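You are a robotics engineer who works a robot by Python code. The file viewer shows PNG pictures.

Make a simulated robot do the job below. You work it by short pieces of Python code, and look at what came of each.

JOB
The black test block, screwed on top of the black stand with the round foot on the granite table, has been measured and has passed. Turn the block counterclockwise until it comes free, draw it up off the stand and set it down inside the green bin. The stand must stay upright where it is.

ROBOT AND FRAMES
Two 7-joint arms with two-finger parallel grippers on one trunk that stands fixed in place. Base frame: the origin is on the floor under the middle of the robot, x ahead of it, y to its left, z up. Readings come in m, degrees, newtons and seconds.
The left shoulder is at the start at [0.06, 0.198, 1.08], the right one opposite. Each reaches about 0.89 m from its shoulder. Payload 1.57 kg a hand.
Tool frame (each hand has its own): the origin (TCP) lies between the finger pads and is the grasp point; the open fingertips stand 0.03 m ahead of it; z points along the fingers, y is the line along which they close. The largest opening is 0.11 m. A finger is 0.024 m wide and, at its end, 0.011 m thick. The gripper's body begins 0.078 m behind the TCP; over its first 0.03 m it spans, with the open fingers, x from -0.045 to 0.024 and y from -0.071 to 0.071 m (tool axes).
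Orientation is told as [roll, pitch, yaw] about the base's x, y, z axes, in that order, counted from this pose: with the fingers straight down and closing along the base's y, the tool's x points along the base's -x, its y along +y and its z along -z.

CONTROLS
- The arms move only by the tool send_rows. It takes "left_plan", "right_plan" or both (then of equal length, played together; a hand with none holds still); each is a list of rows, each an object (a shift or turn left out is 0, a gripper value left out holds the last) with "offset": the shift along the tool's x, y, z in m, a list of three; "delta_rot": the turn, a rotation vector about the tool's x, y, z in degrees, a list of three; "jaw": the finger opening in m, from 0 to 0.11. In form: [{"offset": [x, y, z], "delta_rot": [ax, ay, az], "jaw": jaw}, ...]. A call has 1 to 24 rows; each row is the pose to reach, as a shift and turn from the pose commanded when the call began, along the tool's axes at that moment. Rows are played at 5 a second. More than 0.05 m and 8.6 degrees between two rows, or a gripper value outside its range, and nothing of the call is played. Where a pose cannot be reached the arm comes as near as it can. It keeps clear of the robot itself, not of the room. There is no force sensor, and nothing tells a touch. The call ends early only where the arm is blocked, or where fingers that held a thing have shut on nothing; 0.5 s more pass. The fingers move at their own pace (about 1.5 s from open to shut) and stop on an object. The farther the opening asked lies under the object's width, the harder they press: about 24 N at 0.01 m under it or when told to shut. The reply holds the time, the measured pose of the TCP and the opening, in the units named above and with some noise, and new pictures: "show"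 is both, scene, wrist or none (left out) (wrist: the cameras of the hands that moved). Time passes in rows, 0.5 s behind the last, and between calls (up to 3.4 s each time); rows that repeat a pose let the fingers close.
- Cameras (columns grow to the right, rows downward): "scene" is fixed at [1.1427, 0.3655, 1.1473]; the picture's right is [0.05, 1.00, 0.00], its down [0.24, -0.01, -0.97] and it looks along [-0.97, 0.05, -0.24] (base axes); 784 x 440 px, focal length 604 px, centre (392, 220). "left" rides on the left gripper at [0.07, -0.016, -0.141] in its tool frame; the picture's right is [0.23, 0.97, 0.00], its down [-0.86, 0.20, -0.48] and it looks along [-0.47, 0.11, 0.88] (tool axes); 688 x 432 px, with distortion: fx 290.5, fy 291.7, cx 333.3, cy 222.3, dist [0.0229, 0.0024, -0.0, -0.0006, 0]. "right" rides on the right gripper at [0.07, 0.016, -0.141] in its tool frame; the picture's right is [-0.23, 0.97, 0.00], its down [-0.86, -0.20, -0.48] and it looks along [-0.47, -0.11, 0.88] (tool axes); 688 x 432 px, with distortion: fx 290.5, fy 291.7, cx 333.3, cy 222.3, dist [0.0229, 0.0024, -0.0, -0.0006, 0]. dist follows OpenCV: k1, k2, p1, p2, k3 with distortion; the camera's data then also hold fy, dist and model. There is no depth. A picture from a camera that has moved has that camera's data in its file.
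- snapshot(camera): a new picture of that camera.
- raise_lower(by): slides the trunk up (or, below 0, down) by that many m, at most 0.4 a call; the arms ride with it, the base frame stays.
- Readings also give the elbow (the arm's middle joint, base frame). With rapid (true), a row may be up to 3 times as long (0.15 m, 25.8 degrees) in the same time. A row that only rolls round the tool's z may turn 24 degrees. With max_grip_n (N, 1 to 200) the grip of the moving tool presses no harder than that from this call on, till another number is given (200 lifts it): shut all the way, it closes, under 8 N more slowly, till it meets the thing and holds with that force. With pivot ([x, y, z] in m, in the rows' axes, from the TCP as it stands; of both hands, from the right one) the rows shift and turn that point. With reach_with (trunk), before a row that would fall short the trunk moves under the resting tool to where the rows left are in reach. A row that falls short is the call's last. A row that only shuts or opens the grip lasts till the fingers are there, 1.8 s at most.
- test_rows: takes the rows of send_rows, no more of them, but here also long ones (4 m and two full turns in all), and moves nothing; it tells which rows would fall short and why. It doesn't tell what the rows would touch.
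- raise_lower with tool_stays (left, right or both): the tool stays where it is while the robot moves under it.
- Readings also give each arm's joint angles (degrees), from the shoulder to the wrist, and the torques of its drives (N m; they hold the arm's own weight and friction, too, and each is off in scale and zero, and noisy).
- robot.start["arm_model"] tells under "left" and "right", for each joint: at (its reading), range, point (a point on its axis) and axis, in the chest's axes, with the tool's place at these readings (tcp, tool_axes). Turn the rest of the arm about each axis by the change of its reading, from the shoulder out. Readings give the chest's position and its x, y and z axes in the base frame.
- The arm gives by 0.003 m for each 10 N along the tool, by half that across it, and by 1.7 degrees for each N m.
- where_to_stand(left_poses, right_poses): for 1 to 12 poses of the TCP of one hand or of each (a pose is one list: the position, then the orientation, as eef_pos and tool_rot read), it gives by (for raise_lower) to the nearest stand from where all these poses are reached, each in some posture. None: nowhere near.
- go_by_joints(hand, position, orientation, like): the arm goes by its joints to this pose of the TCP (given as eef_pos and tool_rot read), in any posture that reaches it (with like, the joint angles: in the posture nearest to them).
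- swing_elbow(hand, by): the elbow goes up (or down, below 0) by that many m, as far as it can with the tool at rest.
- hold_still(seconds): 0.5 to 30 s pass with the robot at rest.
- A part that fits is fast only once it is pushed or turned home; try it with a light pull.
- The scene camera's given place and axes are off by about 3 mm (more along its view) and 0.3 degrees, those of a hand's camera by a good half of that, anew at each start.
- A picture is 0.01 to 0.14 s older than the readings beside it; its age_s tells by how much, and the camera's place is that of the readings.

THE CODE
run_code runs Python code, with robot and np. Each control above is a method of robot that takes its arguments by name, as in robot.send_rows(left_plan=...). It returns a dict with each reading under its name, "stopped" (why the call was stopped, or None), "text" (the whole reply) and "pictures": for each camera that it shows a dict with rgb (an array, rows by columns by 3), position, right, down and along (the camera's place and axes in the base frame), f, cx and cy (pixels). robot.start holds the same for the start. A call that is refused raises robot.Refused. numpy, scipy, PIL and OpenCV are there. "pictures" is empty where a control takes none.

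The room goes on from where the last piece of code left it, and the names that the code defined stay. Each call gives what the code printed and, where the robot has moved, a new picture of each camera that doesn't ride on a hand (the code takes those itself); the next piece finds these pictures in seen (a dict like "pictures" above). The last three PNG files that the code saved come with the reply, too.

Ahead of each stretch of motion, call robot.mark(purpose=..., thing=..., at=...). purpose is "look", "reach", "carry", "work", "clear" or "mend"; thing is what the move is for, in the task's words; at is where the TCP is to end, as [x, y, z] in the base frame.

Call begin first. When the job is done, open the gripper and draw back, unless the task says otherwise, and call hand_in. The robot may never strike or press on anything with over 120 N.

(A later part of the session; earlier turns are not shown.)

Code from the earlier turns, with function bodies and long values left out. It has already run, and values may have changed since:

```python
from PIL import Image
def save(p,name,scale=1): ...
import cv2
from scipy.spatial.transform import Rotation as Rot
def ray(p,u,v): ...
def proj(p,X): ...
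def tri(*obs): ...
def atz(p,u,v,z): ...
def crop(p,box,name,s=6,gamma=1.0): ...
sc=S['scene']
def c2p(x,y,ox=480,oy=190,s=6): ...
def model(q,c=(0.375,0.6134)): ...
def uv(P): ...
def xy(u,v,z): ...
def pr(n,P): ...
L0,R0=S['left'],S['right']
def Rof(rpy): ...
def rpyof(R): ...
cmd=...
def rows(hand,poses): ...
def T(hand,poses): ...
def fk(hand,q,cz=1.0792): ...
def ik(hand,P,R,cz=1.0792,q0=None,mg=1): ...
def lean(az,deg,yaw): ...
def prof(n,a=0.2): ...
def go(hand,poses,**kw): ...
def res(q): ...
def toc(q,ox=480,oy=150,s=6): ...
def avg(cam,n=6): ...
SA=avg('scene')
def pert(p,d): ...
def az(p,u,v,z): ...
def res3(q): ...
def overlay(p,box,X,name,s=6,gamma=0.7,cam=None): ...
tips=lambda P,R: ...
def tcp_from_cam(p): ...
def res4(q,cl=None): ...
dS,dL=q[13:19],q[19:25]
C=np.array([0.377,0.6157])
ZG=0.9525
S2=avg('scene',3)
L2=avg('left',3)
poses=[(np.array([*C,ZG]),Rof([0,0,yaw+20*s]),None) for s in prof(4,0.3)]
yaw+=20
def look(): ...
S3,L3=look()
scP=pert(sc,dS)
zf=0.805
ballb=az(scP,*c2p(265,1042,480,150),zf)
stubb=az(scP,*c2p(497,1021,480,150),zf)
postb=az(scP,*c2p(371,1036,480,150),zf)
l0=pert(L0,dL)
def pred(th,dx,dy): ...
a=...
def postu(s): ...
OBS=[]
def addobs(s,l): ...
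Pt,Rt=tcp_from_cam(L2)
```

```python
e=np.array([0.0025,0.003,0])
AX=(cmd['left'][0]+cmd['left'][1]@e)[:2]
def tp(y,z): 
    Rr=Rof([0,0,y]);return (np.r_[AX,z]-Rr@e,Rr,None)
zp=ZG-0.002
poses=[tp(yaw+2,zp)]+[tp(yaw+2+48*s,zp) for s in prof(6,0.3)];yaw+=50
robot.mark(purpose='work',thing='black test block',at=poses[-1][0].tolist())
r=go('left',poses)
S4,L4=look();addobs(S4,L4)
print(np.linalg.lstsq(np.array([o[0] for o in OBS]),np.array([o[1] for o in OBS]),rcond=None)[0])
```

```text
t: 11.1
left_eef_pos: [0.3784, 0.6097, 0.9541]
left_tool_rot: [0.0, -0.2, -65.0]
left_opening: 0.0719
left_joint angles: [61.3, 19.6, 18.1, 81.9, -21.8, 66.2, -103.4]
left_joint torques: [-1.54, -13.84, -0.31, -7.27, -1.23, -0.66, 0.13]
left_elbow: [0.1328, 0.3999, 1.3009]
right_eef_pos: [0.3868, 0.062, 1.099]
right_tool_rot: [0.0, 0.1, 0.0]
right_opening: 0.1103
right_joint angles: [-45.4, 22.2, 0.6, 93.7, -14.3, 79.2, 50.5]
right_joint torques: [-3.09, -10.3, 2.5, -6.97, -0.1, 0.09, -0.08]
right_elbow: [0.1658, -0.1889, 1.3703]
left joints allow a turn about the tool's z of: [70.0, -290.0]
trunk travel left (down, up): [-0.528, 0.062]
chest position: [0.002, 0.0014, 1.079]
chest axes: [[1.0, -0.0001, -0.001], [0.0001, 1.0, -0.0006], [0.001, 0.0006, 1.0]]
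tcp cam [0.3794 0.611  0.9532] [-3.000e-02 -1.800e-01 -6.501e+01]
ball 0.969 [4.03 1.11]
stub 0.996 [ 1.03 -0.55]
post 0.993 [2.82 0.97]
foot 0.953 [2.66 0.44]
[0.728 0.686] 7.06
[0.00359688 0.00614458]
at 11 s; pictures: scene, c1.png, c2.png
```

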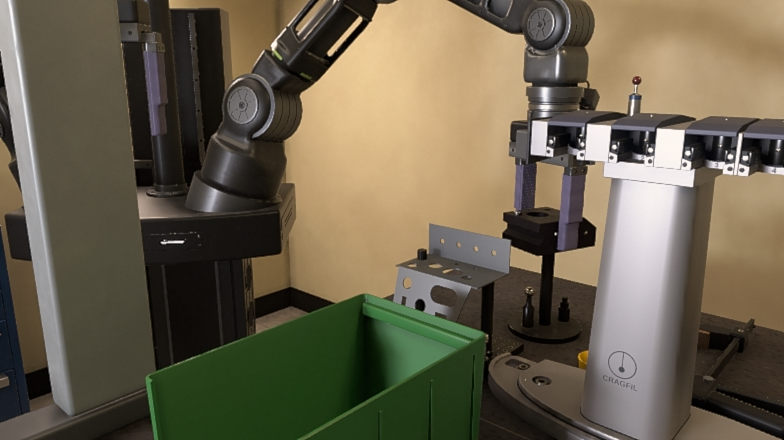

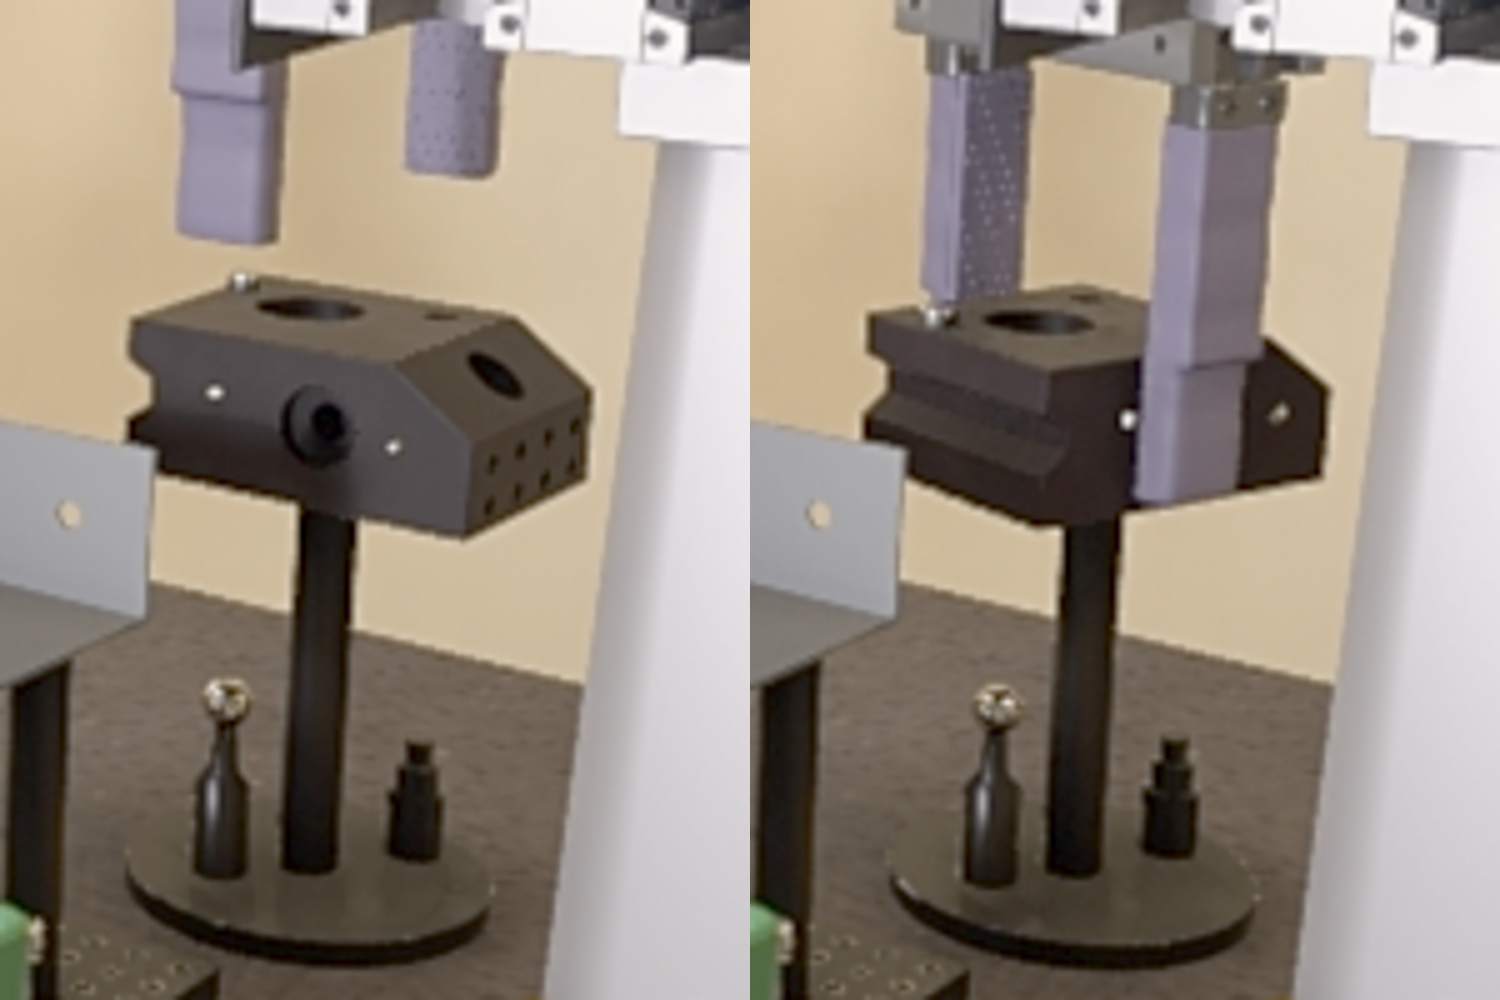

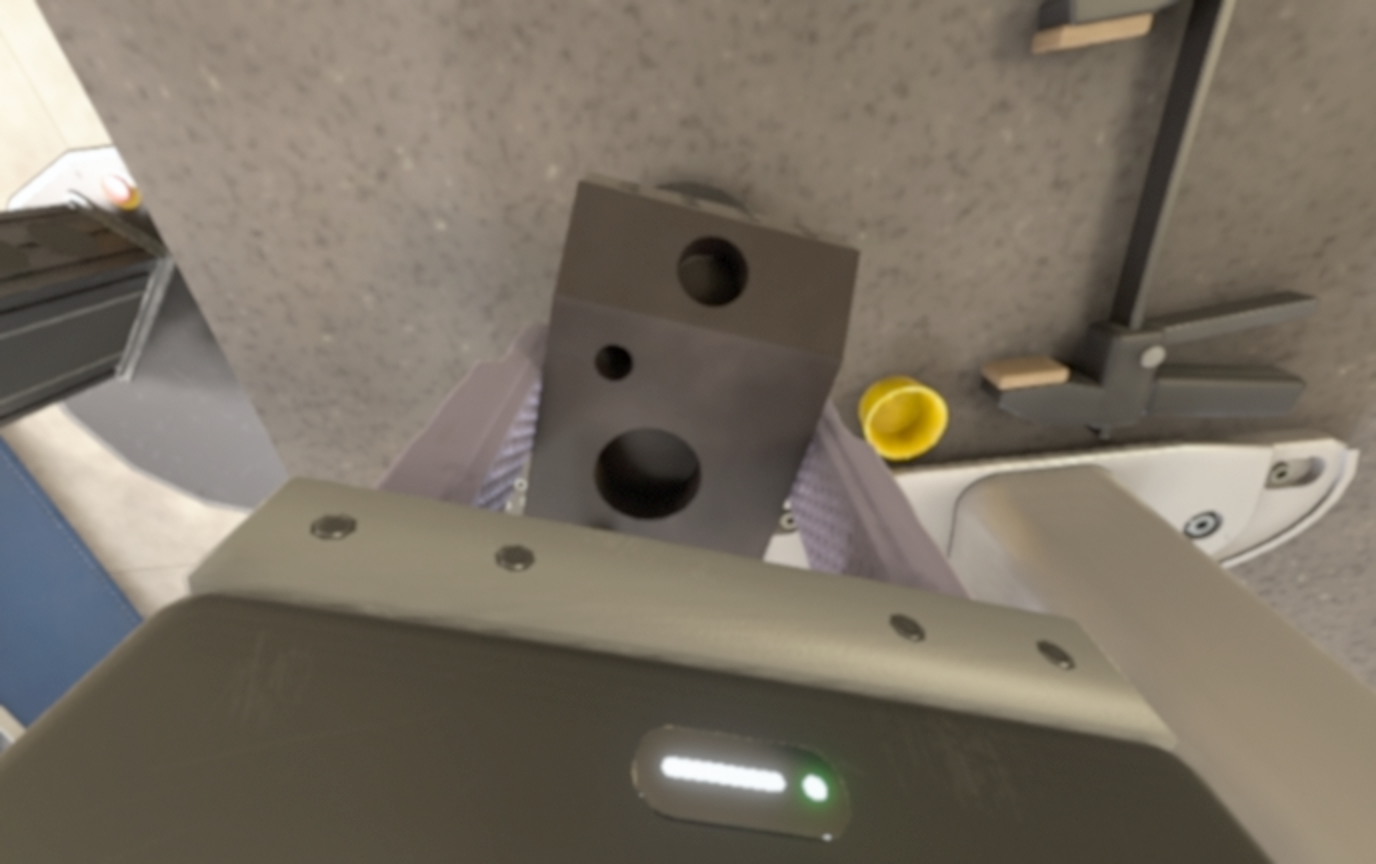

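```python
e=np.array([0.0036,0.0061,0])
AX=(cmd['left'][0]+cmd['left'][1]@e)[:2];print(AX)
poses=[tp(yaw+48*s,zp) for s in prof(6,0.3)];yaw+=48
robot.mark(purpose='work',thing='black test block',at=poses[-1][0].tolist())
r=go('left',poses)
S5,L5=look();addobs(S5,L5)
print(np.linalg.lstsq(np.array([o[0] for o in OBS]),np.array([o[1] for o in OBS]),rcond=None)[0])
print(np.linalg.lstsq(np.array([[*o[0],1] for o in OBS]),np.array([o[1] for o in OBS]),rcond=None)[0])
```

```text
[0.38310857 0.61902631]
t: 12.7
left_eef_pos: [0.3844, 0.6083, 0.9545]
left_tool_rot: [-0.1, -0.1, -16.8]
left_opening: 0.0719
left_joint angles: [57.3, 19.9, 13.7, 81.3, -20.3, 66.0, -55.5]
left_joint torques: [-2.13, -13.33, -0.04, -7.97, -0.78, -0.85, 0.12]
left_elbow: [0.1424, 0.3956, 1.3022]
right_eef_pos: [0.3868, 0.0617, 1.0992]
right_tool_rot: [0.0, 0.1, 0.0]
right_opening: 0.1103
right_joint angles: [-45.3, 22.1, 0.5, 93.8, -14.3, 79.1, 50.5]
right_joint torques: [-3.27, -9.85, 2.33, -6.9, -0.05, 0.02, -0.1]
right_elbow: [0.1646, -0.1898, 1.3715]
left joints allow a turn about the tool's z of: [120.0, -240.0]
trunk travel left (down, up): [-0.528, 0.062]
chest position: [0.001, 0.0009, 1.08]
chest axes: [[1.0, 0.0, -0.0009], [0.0, 1.0, -0.0005], [0.0009, 0.0005, 1.0]]
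tcp cam [0.3858 0.609  0.9546] [ -0.07  -0.2  -16.59]
ball 0.964 [3.97 1.3 ]
stub 0.996 [ 1.08 -0.52]
post 0.994 [2.82 0.96]
foot 0.953 [2.58 0.5 ]
[-0.03  1.  ] 6.82
[0.00359713 0.00661248]
[0.00215835 0.00572967 0.00127021]
at 13 s; pictures: scene, c1.png, c2.png
```

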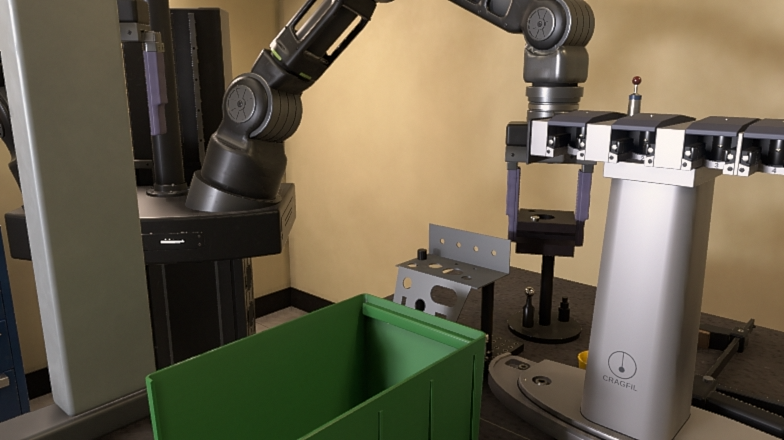

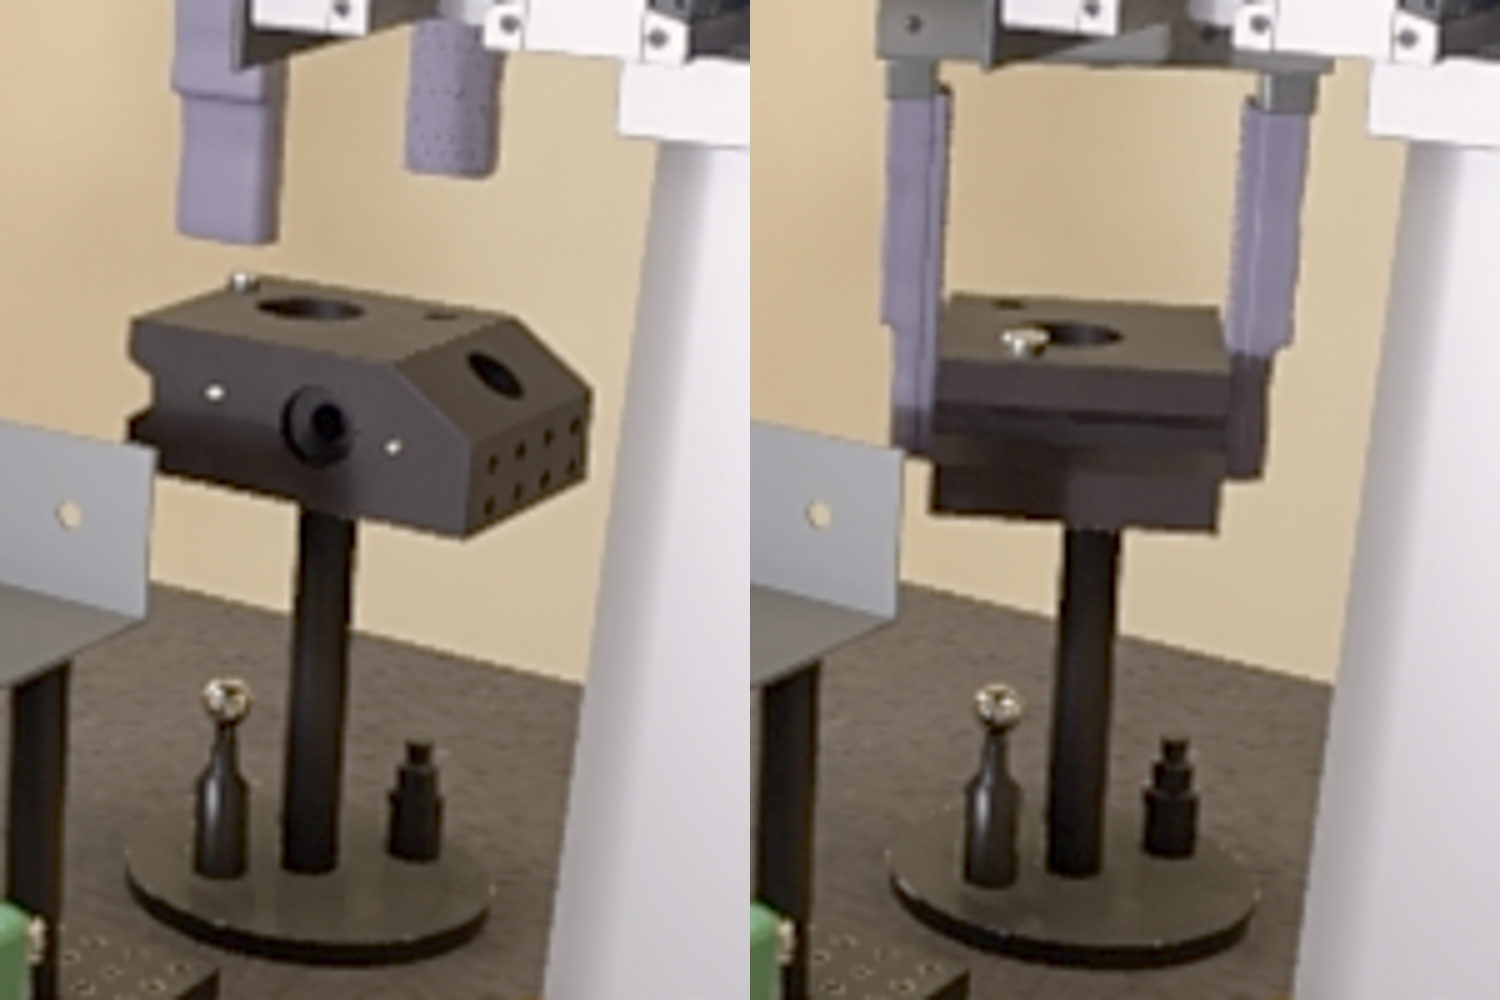

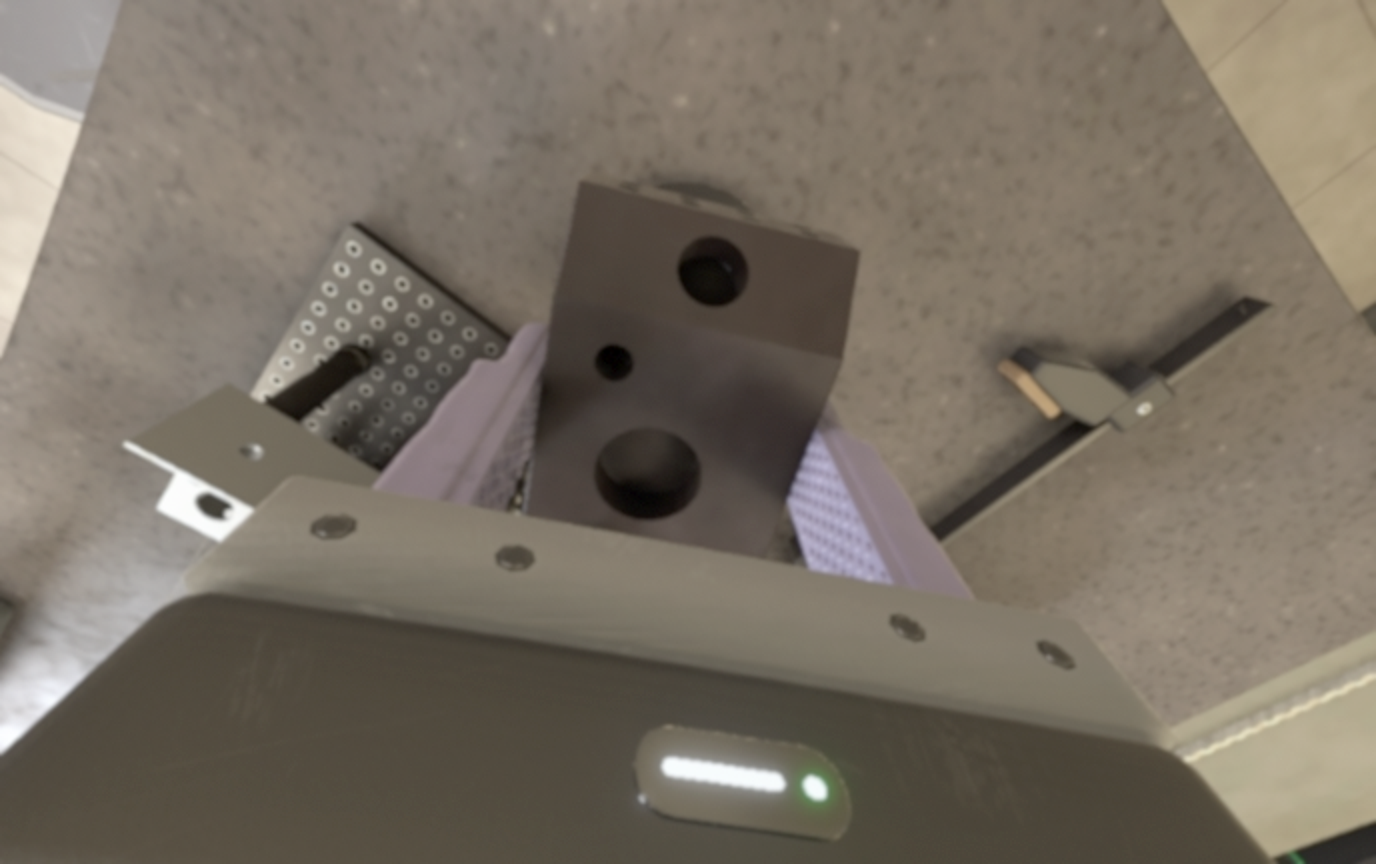

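```python
e=np.array([0.003,0.0062,0])
for l in (L2,L3,L4,L5):
    Pt,Rt=tcp_from_cam(l);print((Pt+Rt@e).round(4))
AX0=(cmd['left'][0]+cmd['left'][1]@e)[:2];AX1=np.array([0.384,0.6168])
def tp2(ax,y,z): 
    Rr=Rof([0,0,y]);return (np.r_[ax,z]-Rr@e,Rr,None)
poses=[tp2(AX0+(AX1-AX0)*s,yaw+62*s,zp+0.0015*s) for s in prof(8,0.08)];yaw+=62;zp+=0.0015;AX=AX1
robot.mark(purpose='work',thing='black test block',at=poses[-1][0].tolist())
r=go('left',poses)
S6,L6=look();addobs(S6,L6)
print(np.linalg.lstsq(np.array([o[0] for o in OBS]),np.array([o[1] for o in OBS]),rcond=None)[0])
print(np.linalg.lstsq(np.array([[*o[0],1] for o in OBS]),np.array([o[1] for o in OBS]),rcond=None)[0])
Pt,Rt=tcp_from_cam(L6);print((Pt+Rt@e).round(4),cmd['left'][0])
```

```text
[0.3816 0.6125 0.9534]
[0.384  0.6157 0.9533]
[0.3837 0.6163 0.9532]
[0.3847 0.6158 0.9546]
t: 14.6
left_eef_pos: [0.3894, 0.6136, 0.9542]
left_tool_rot: [0.0, 0.0, 45.2]
left_opening: 0.0719
left_joint angles: [49.3, 20.4, 3.6, 79.7, -16.5, 65.9, 4.0]
left_joint torques: [-3.5, -15.01, 0.88, -7.98, -0.15, 0.3, 0.11]
left_elbow: [0.1565, 0.3913, 1.3031]
right_eef_pos: [0.3869, 0.0623, 1.0993]
right_tool_rot: [0.0, 0.1, 0.0]
right_opening: 0.1103
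right_joint angles: [-45.3, 22.0, 0.6, 93.9, -14.3, 79.1, 50.5]
right_joint torques: [-3.15, -10.32, 2.52, -6.57, -0.04, 0.0, -0.08]
right_elbow: [0.1658, -0.1923, 1.369]
left joints allow a turn about the tool's z of: [190.0, -180.0]
trunk travel left (down, up): [-0.528, 0.062]
chest position: [0.0005, 0.0013, 1.0797]
chest axes: [[1.0, 0.0, -0.0013], [0.0, 1.0, -0.0015], [0.0013, 0.0015, 1.0]]
tcp cam [0.3908 0.6133 0.9537] [-0.06 -0.06 45.21]
ball 0.97 [3.94 1.34]
stub 0.996 [ 1.07 -0.49]
post 0.994 [2.82 0.96]
foot 0.952 [2.63 0.52]
[-0.895  0.446] 1.04
[0.00325396 0.00683941]
[0.00268275 0.00601399 0.00083318]
[0.3843 0.6156 0.9537] [0.39051324 0.61455998 0.952     ]
at 15 s; pictures: scene, c1.png, c2.png
```

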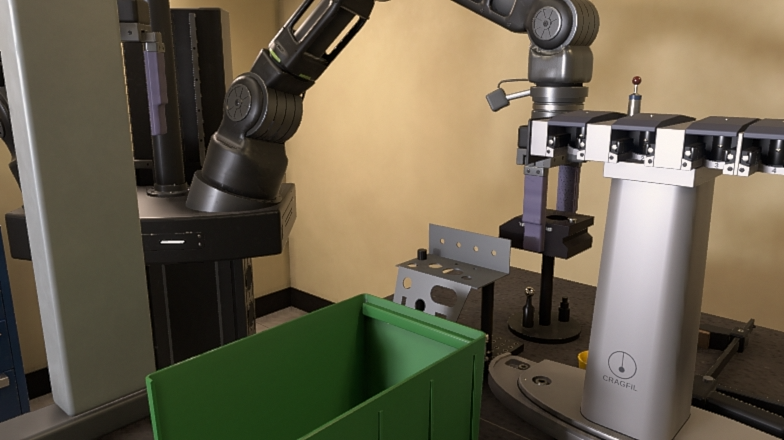

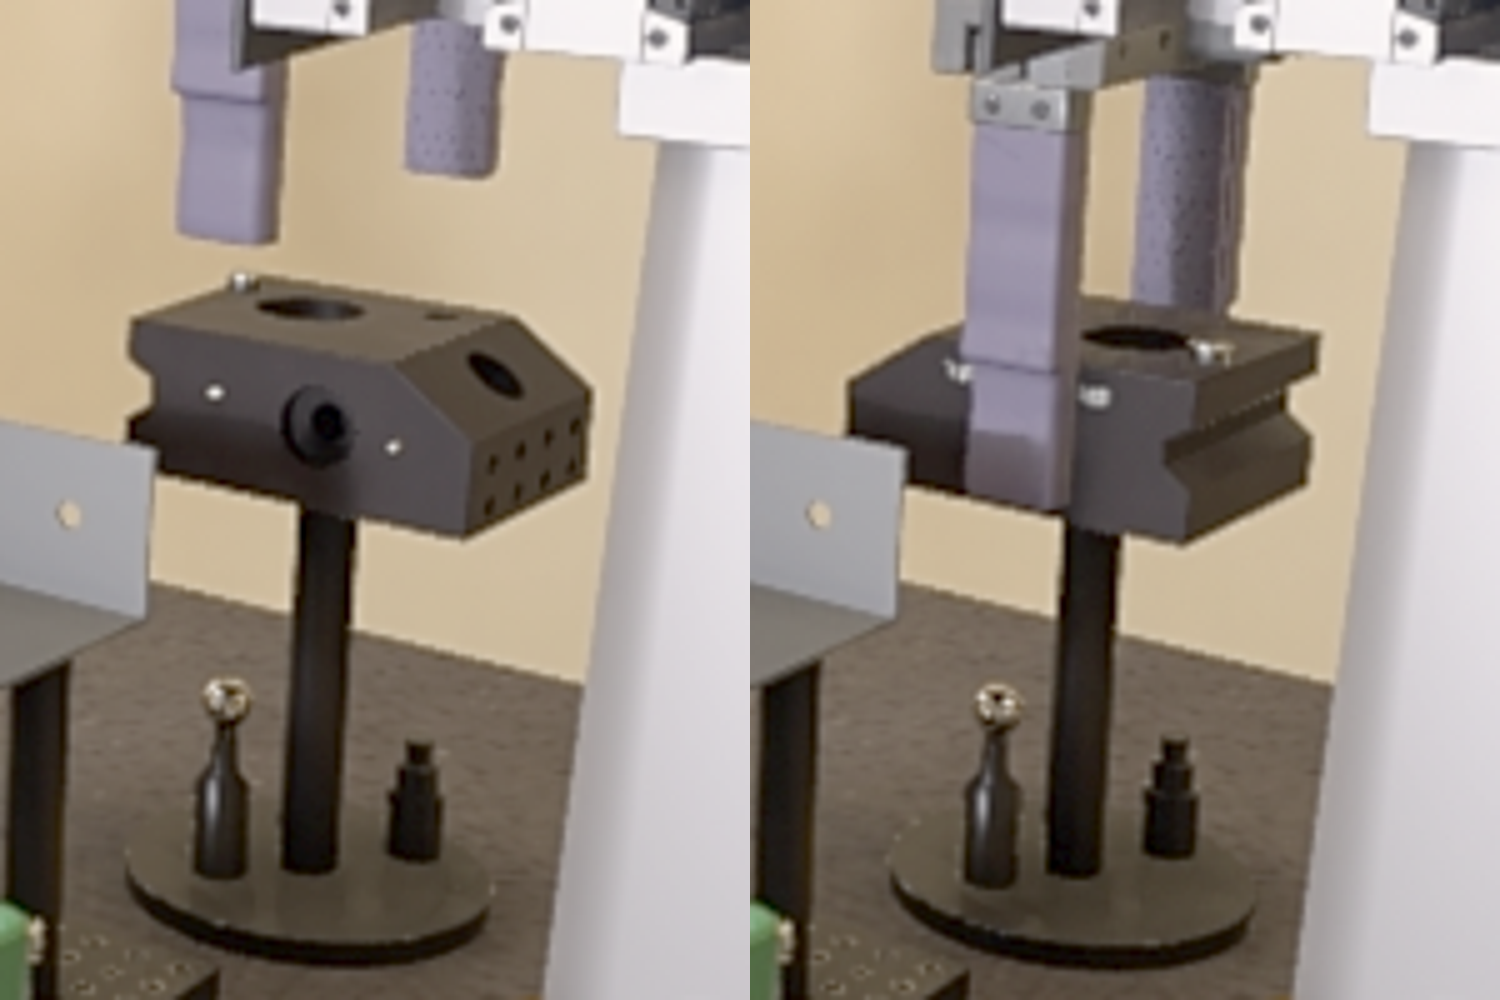

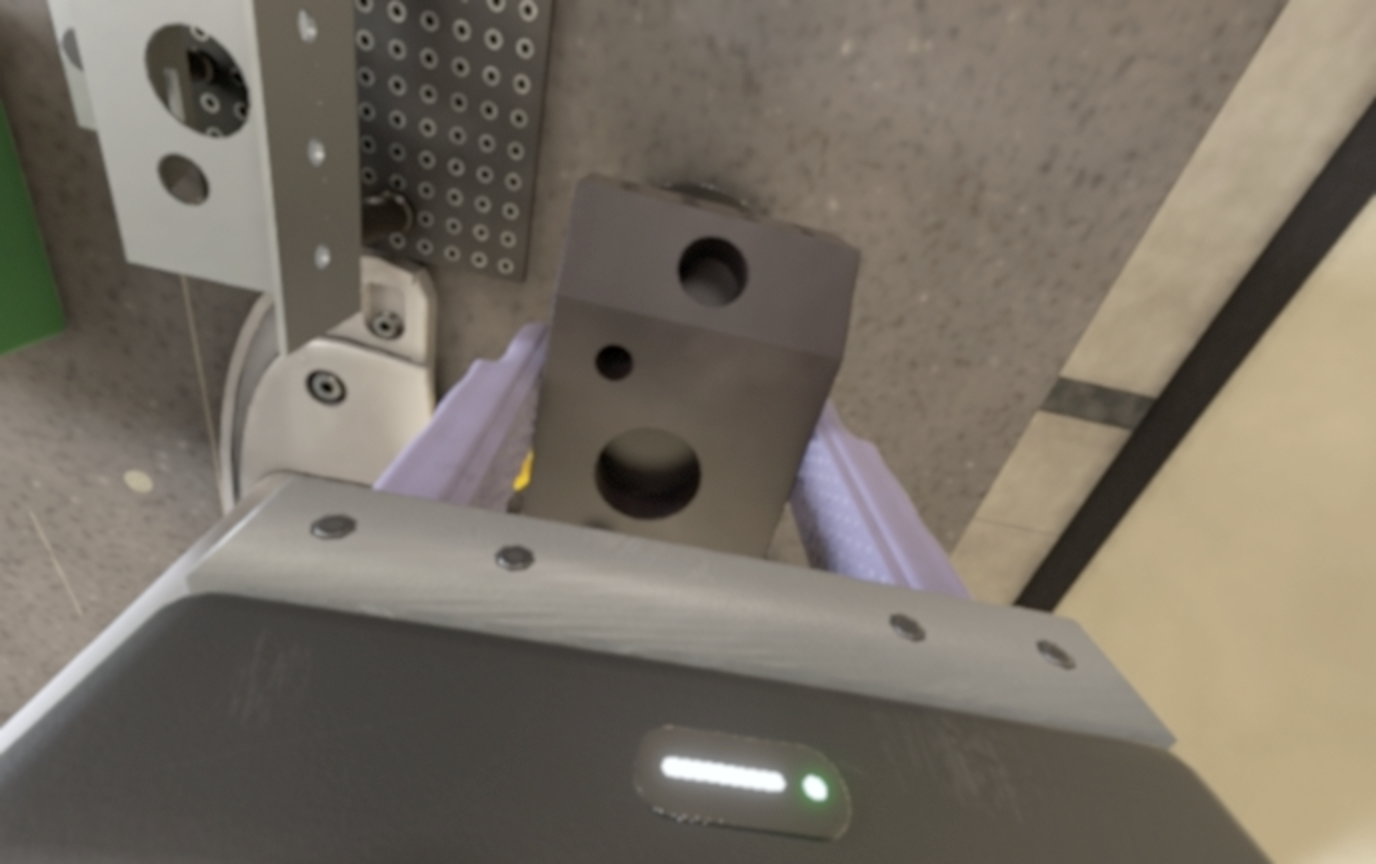

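```python
AX=np.array([0.3841,0.6162])
poses=[tp2(AX,yaw,zp+0.010*s) for s in prof(4,0.3)]
robot.mark(purpose='work',thing='black test block',at=poses[-1][0].tolist())
r=go('left',poses)
S7,L7=look()
```

```text
t: 15.7
left_eef_pos: [0.3902, 0.6128, 0.9582]
left_tool_rot: [-0.1, 0.0, 45.2]
left_opening: 0.0719
left_joint angles: [49.1, 19.9, 3.6, 79.7, -16.3, 66.5, 3.9]
left_joint torques: [-5.12, -22.03, 2.74, -11.93, -0.09, 0.0, 0.11]
left_elbow: [0.1526, 0.3911, 1.3042]
right_eef_pos: [0.387, 0.0624, 1.0994]
right_tool_rot: [0.0, 0.1, 0.0]
right_opening: 0.1103
right_joint angles: [-45.3, 21.8, 0.5, 94.1, -14.3, 79.1, 50.4]
right_joint torques: [-3.19, -10.38, 2.43, -6.72, -0.02, -0.1, -0.05]
right_elbow: [0.1649, -0.1928, 1.3725]
left joints allow a turn about the tool's z of: [180.0, -180.0]
trunk travel left (down, up): [-0.528, 0.062]
chest position: [0.003, 0.0028, 1.0789]
chest axes: [[1.0, 0.0001, -0.0018], [-0.0001, 1.0, -0.0023], [0.0018, 0.0023, 1.0]]
tcp cam [0.3905 0.6145 0.9581] [-9.000e-02 -2.000e-02  4.512e+01]
ball 0.961 [ 3.87 -0.95]
stub 0.992 [ 1.12 -3.07]
post 0.993 [2.66 0.93]
foot 0.887 [ 2.53 -1.37]
at 16 s; pictures: scene, c1.png, c2.png
```

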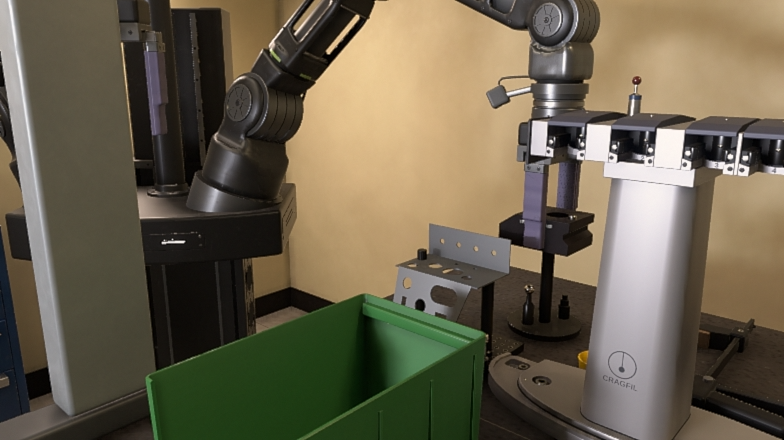

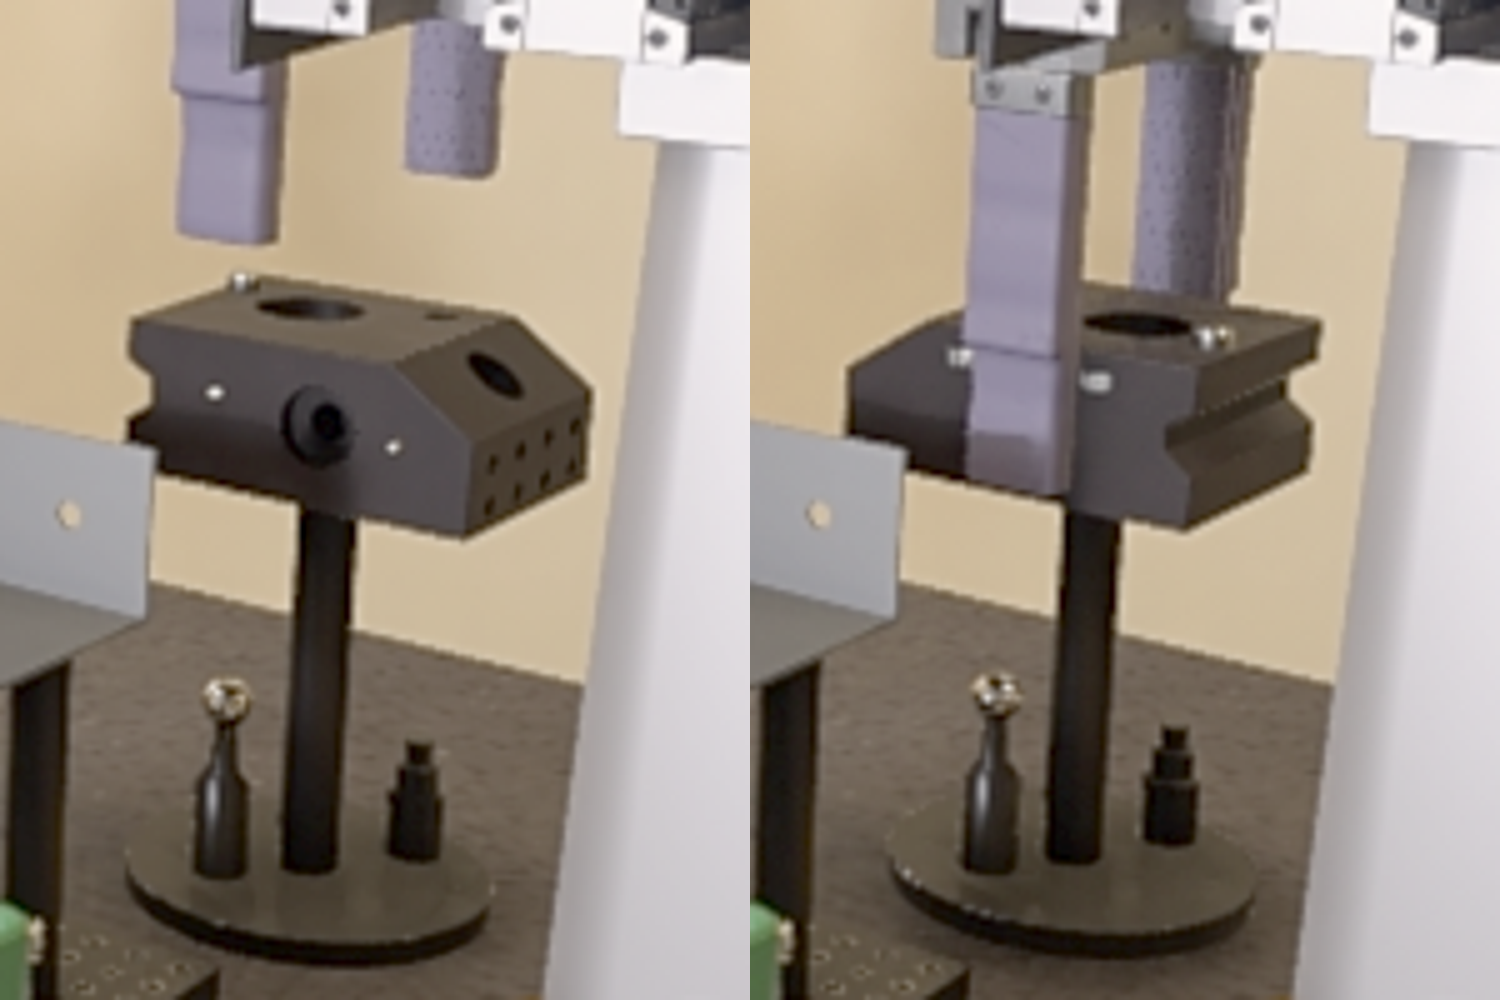

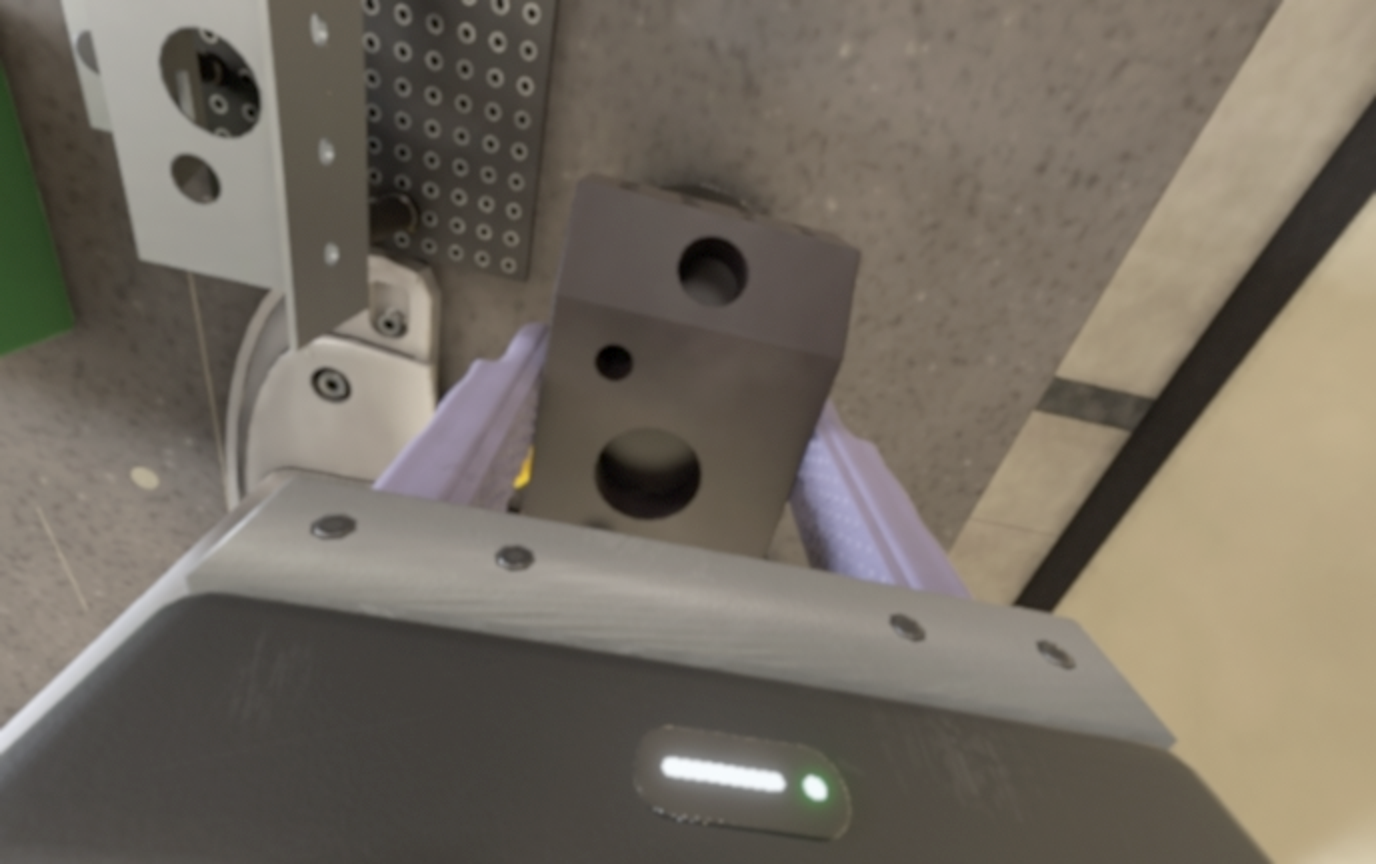

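```python
zp=0.9515
for tot in (175,170,165,160,150):
    poses=[tp2(AX,yaw,z) for z in (0.958,0.954,zp)]+[tp2(AX,yaw+tot*s,zp+0.0005*s) for s in prof(21,0.025)]
    t=T('left',poses)
    if t['text'].startswith('every'):break
print(tot)
robot.mark(purpose='work',thing='black test block',at=poses[-1][0].tolist())
r=go('left',poses);yaw+=tot;zp+=0.0005
S8,L8=look();addobs(S8,L8)
Pt,Rt=tcp_from_cam(L8);print((Pt+Rt@e).round(4),cmd['left'][0])
print(np.linalg.lstsq(np.array([[*o[0],1] for o in OBS]),np.array([o[1] for o in OBS]),rcond=None)[0])
```

```text
every row is in reach
175
t: 20.9
left_eef_pos: [0.3782, 0.6186, 0.955]
left_tool_rot: [0.0, 0.0, -139.6]
left_opening: 0.0719
left_joint angles: [29.8, 20.9, -24.2, 80.7, -4.3, 64.3, 170.4]
left_joint torques: [-2.6, -13.22, -1.17, -7.27, -0.57, 0.08, 0.08]
left_elbow: [0.1723, 0.3714, 1.311]
right_eef_pos: [0.3869, 0.062, 1.0992]
right_tool_rot: [0.0, 0.1, 0.0]
right_opening: 0.1103
right_joint angles: [-45.3, 22.1, 0.5, 93.9, -14.3, 79.1, 50.5]
right_joint torques: [-3.29, -10.11, 2.45, -6.84, -0.03, -0.06, -0.06]
right_elbow: [0.1661, -0.1922, 1.3699]
left joints allow a turn about the tool's z of: [360.0, 0.0]
trunk travel left (down, up): [-0.528, 0.062]
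chest position: [0.001, 0.0011, 1.0808]
chest axes: [[1.0, 0.0, -0.0013], [0.0, 1.0, -0.0011], [0.0013, 0.0011, 1.0]]
tcp cam [0.3789 0.6194 0.9531] [ 9.0000e-02 -1.4000e-01 -1.3955e+02]
ball 0.96 [3.76 1.44]
stub 0.994 [ 0.89 -0.34]
post 0.994 [2.67 0.99]
foot 0.956 [2.38 0.7 ]
[ 0.855 -0.519] -1.09
[0.3852 0.6166 0.9531] [0.37780677 0.61899916 0.952     ]
[0.00270455 0.00641277 0.00057212]
at 21 s; pictures: scene, c1.png, c2.png
```

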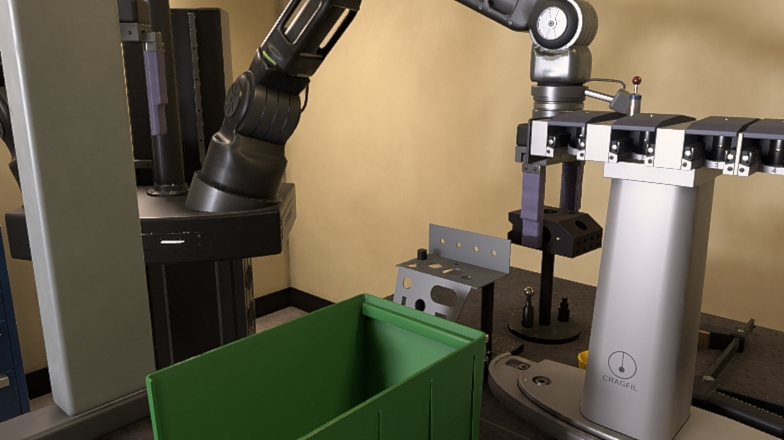

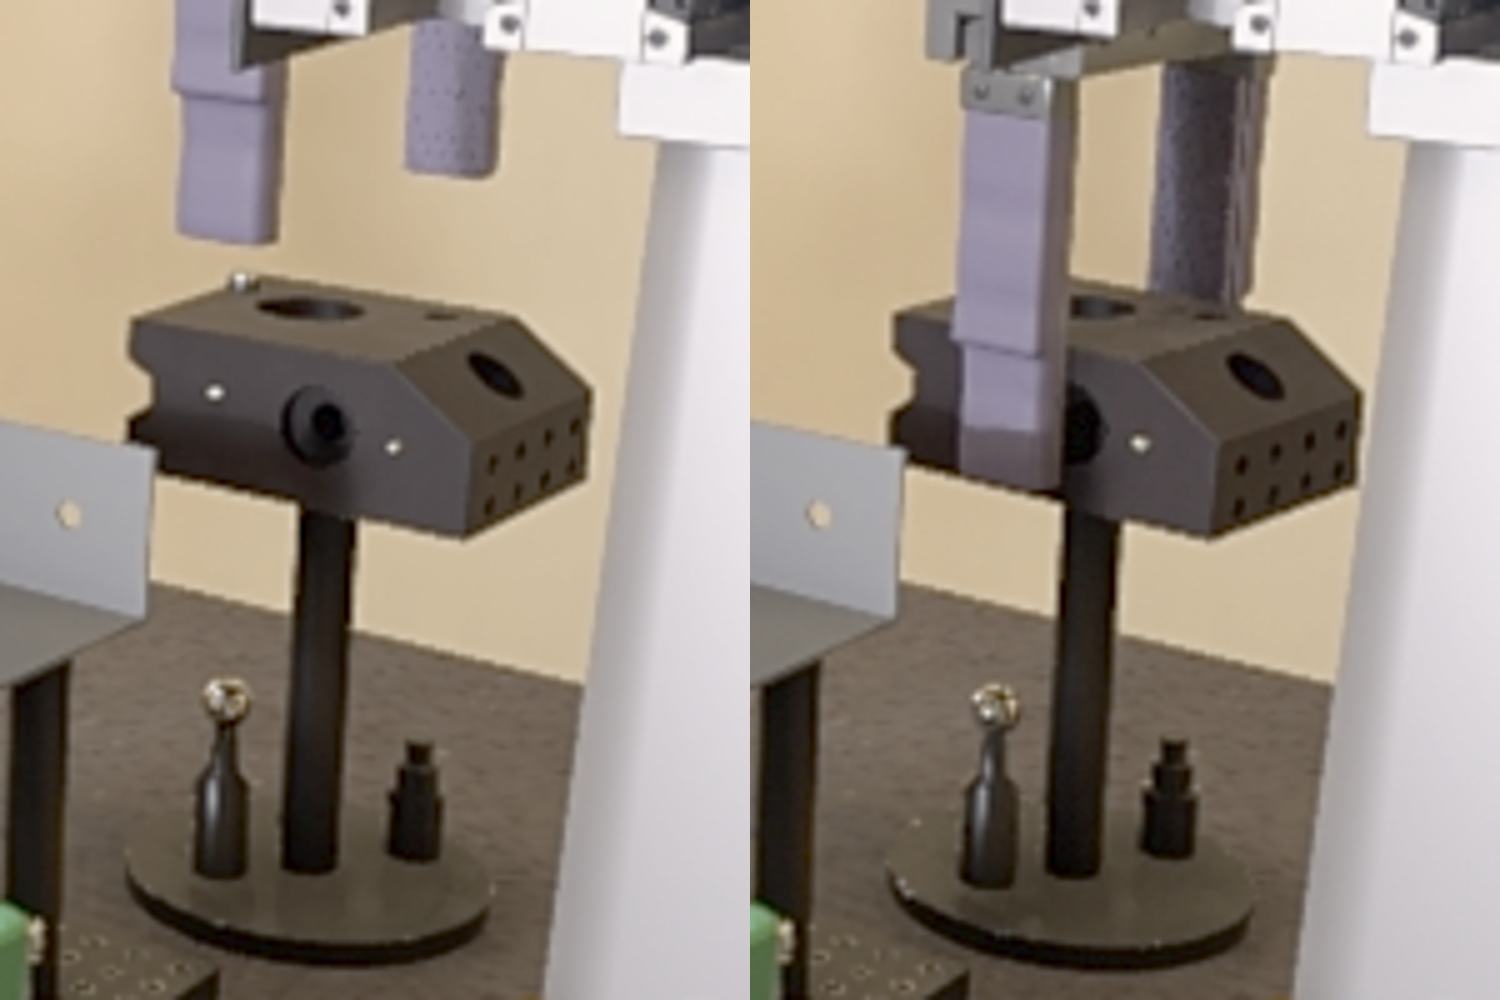

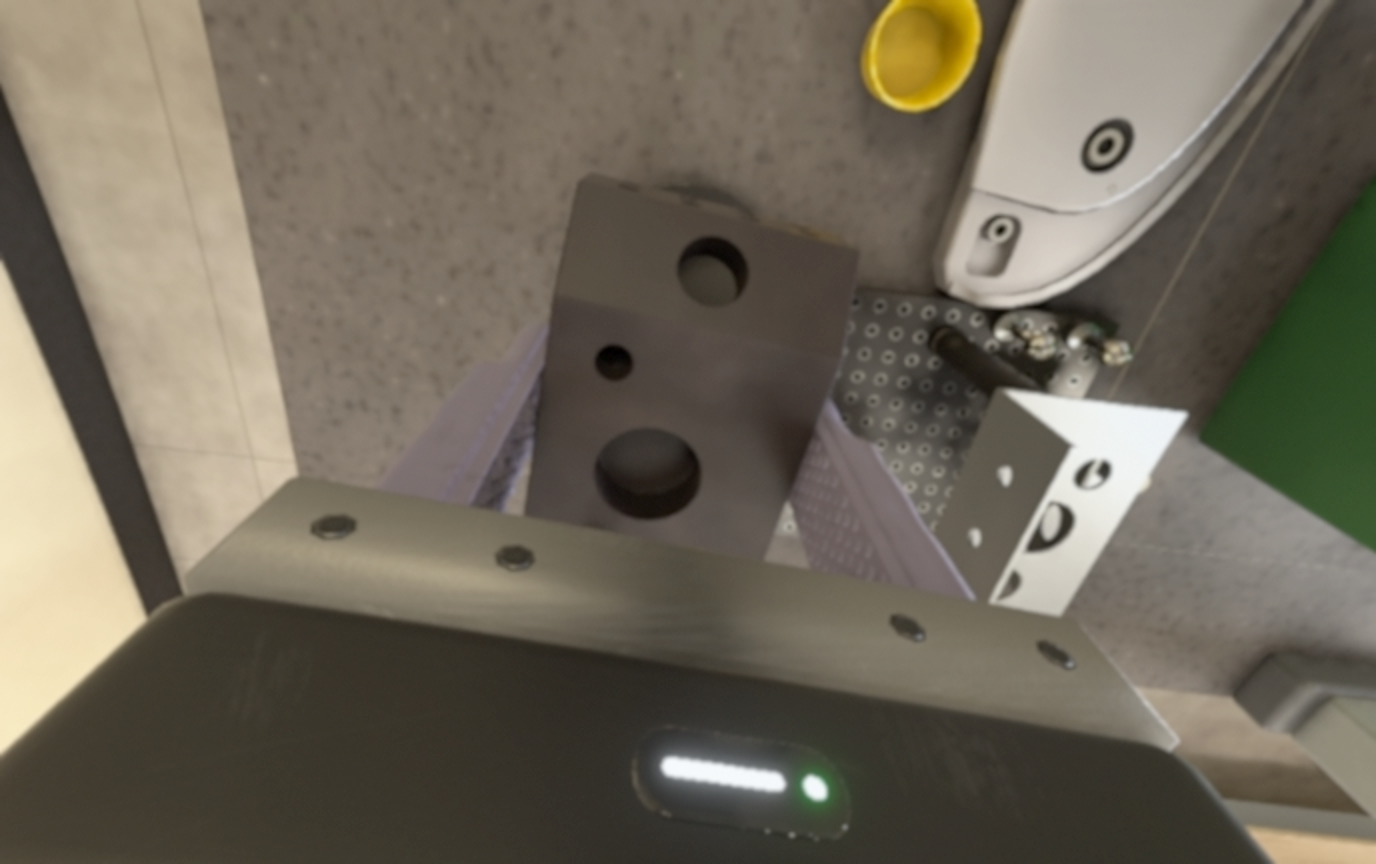

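```python
poses=[tp2(AX,yaw,zp+0.010*s) for s in prof(4,0.3)]
robot.mark(purpose='work',thing='black test block',at=poses[-1][0].tolist())
r=go('left',poses)
S9,L9=look()
```

```text
t: 21.9
left_eef_pos: [0.3765, 0.6174, 0.9584]
left_tool_rot: [-0.1, -0.3, -139.6]
left_opening: 0.0719
left_joint angles: [29.5, 20.4, -24.4, 80.6, -4.7, 65.0, 170.4]
left_joint torques: [-5.74, -20.21, 0.78, -12.65, -0.02, -0.13, 0.06]
left_elbow: [0.174, 0.3708, 1.3138]
right_eef_pos: [0.387, 0.0625, 1.0994]
right_tool_rot: [0.0, 0.1, 0.0]
right_opening: 0.1103
right_joint angles: [-45.3, 21.8, 0.5, 94.1, -14.3, 79.1, 50.4]
right_joint torques: [-3.14, -10.37, 2.52, -6.39, -0.03, -0.1, -0.07]
right_elbow: [0.1645, -0.1942, 1.3717]
left joints allow a turn about the tool's z of: [360.0, 0.0]
trunk travel left (down, up): [-0.528, 0.062]
chest position: [0.0011, 0.0024, 1.0806]
chest axes: [[1.0, 0.0001, -0.0018], [-0.0001, 1.0, -0.0023], [0.0018, 0.0023, 1.0]]
tcp cam [0.3764 0.6191 0.9569] [  -0.23   -0.42 -139.6 ]
ball 0.935 [ 3.61 -0.94]
stub 0.993 [ 0.87 -2.62]
post 0.994 [2.36 0.93]
foot 0.932 [ 2.34 -1.23]
at 22 s; pictures: scene, c1.png, c2.png
```

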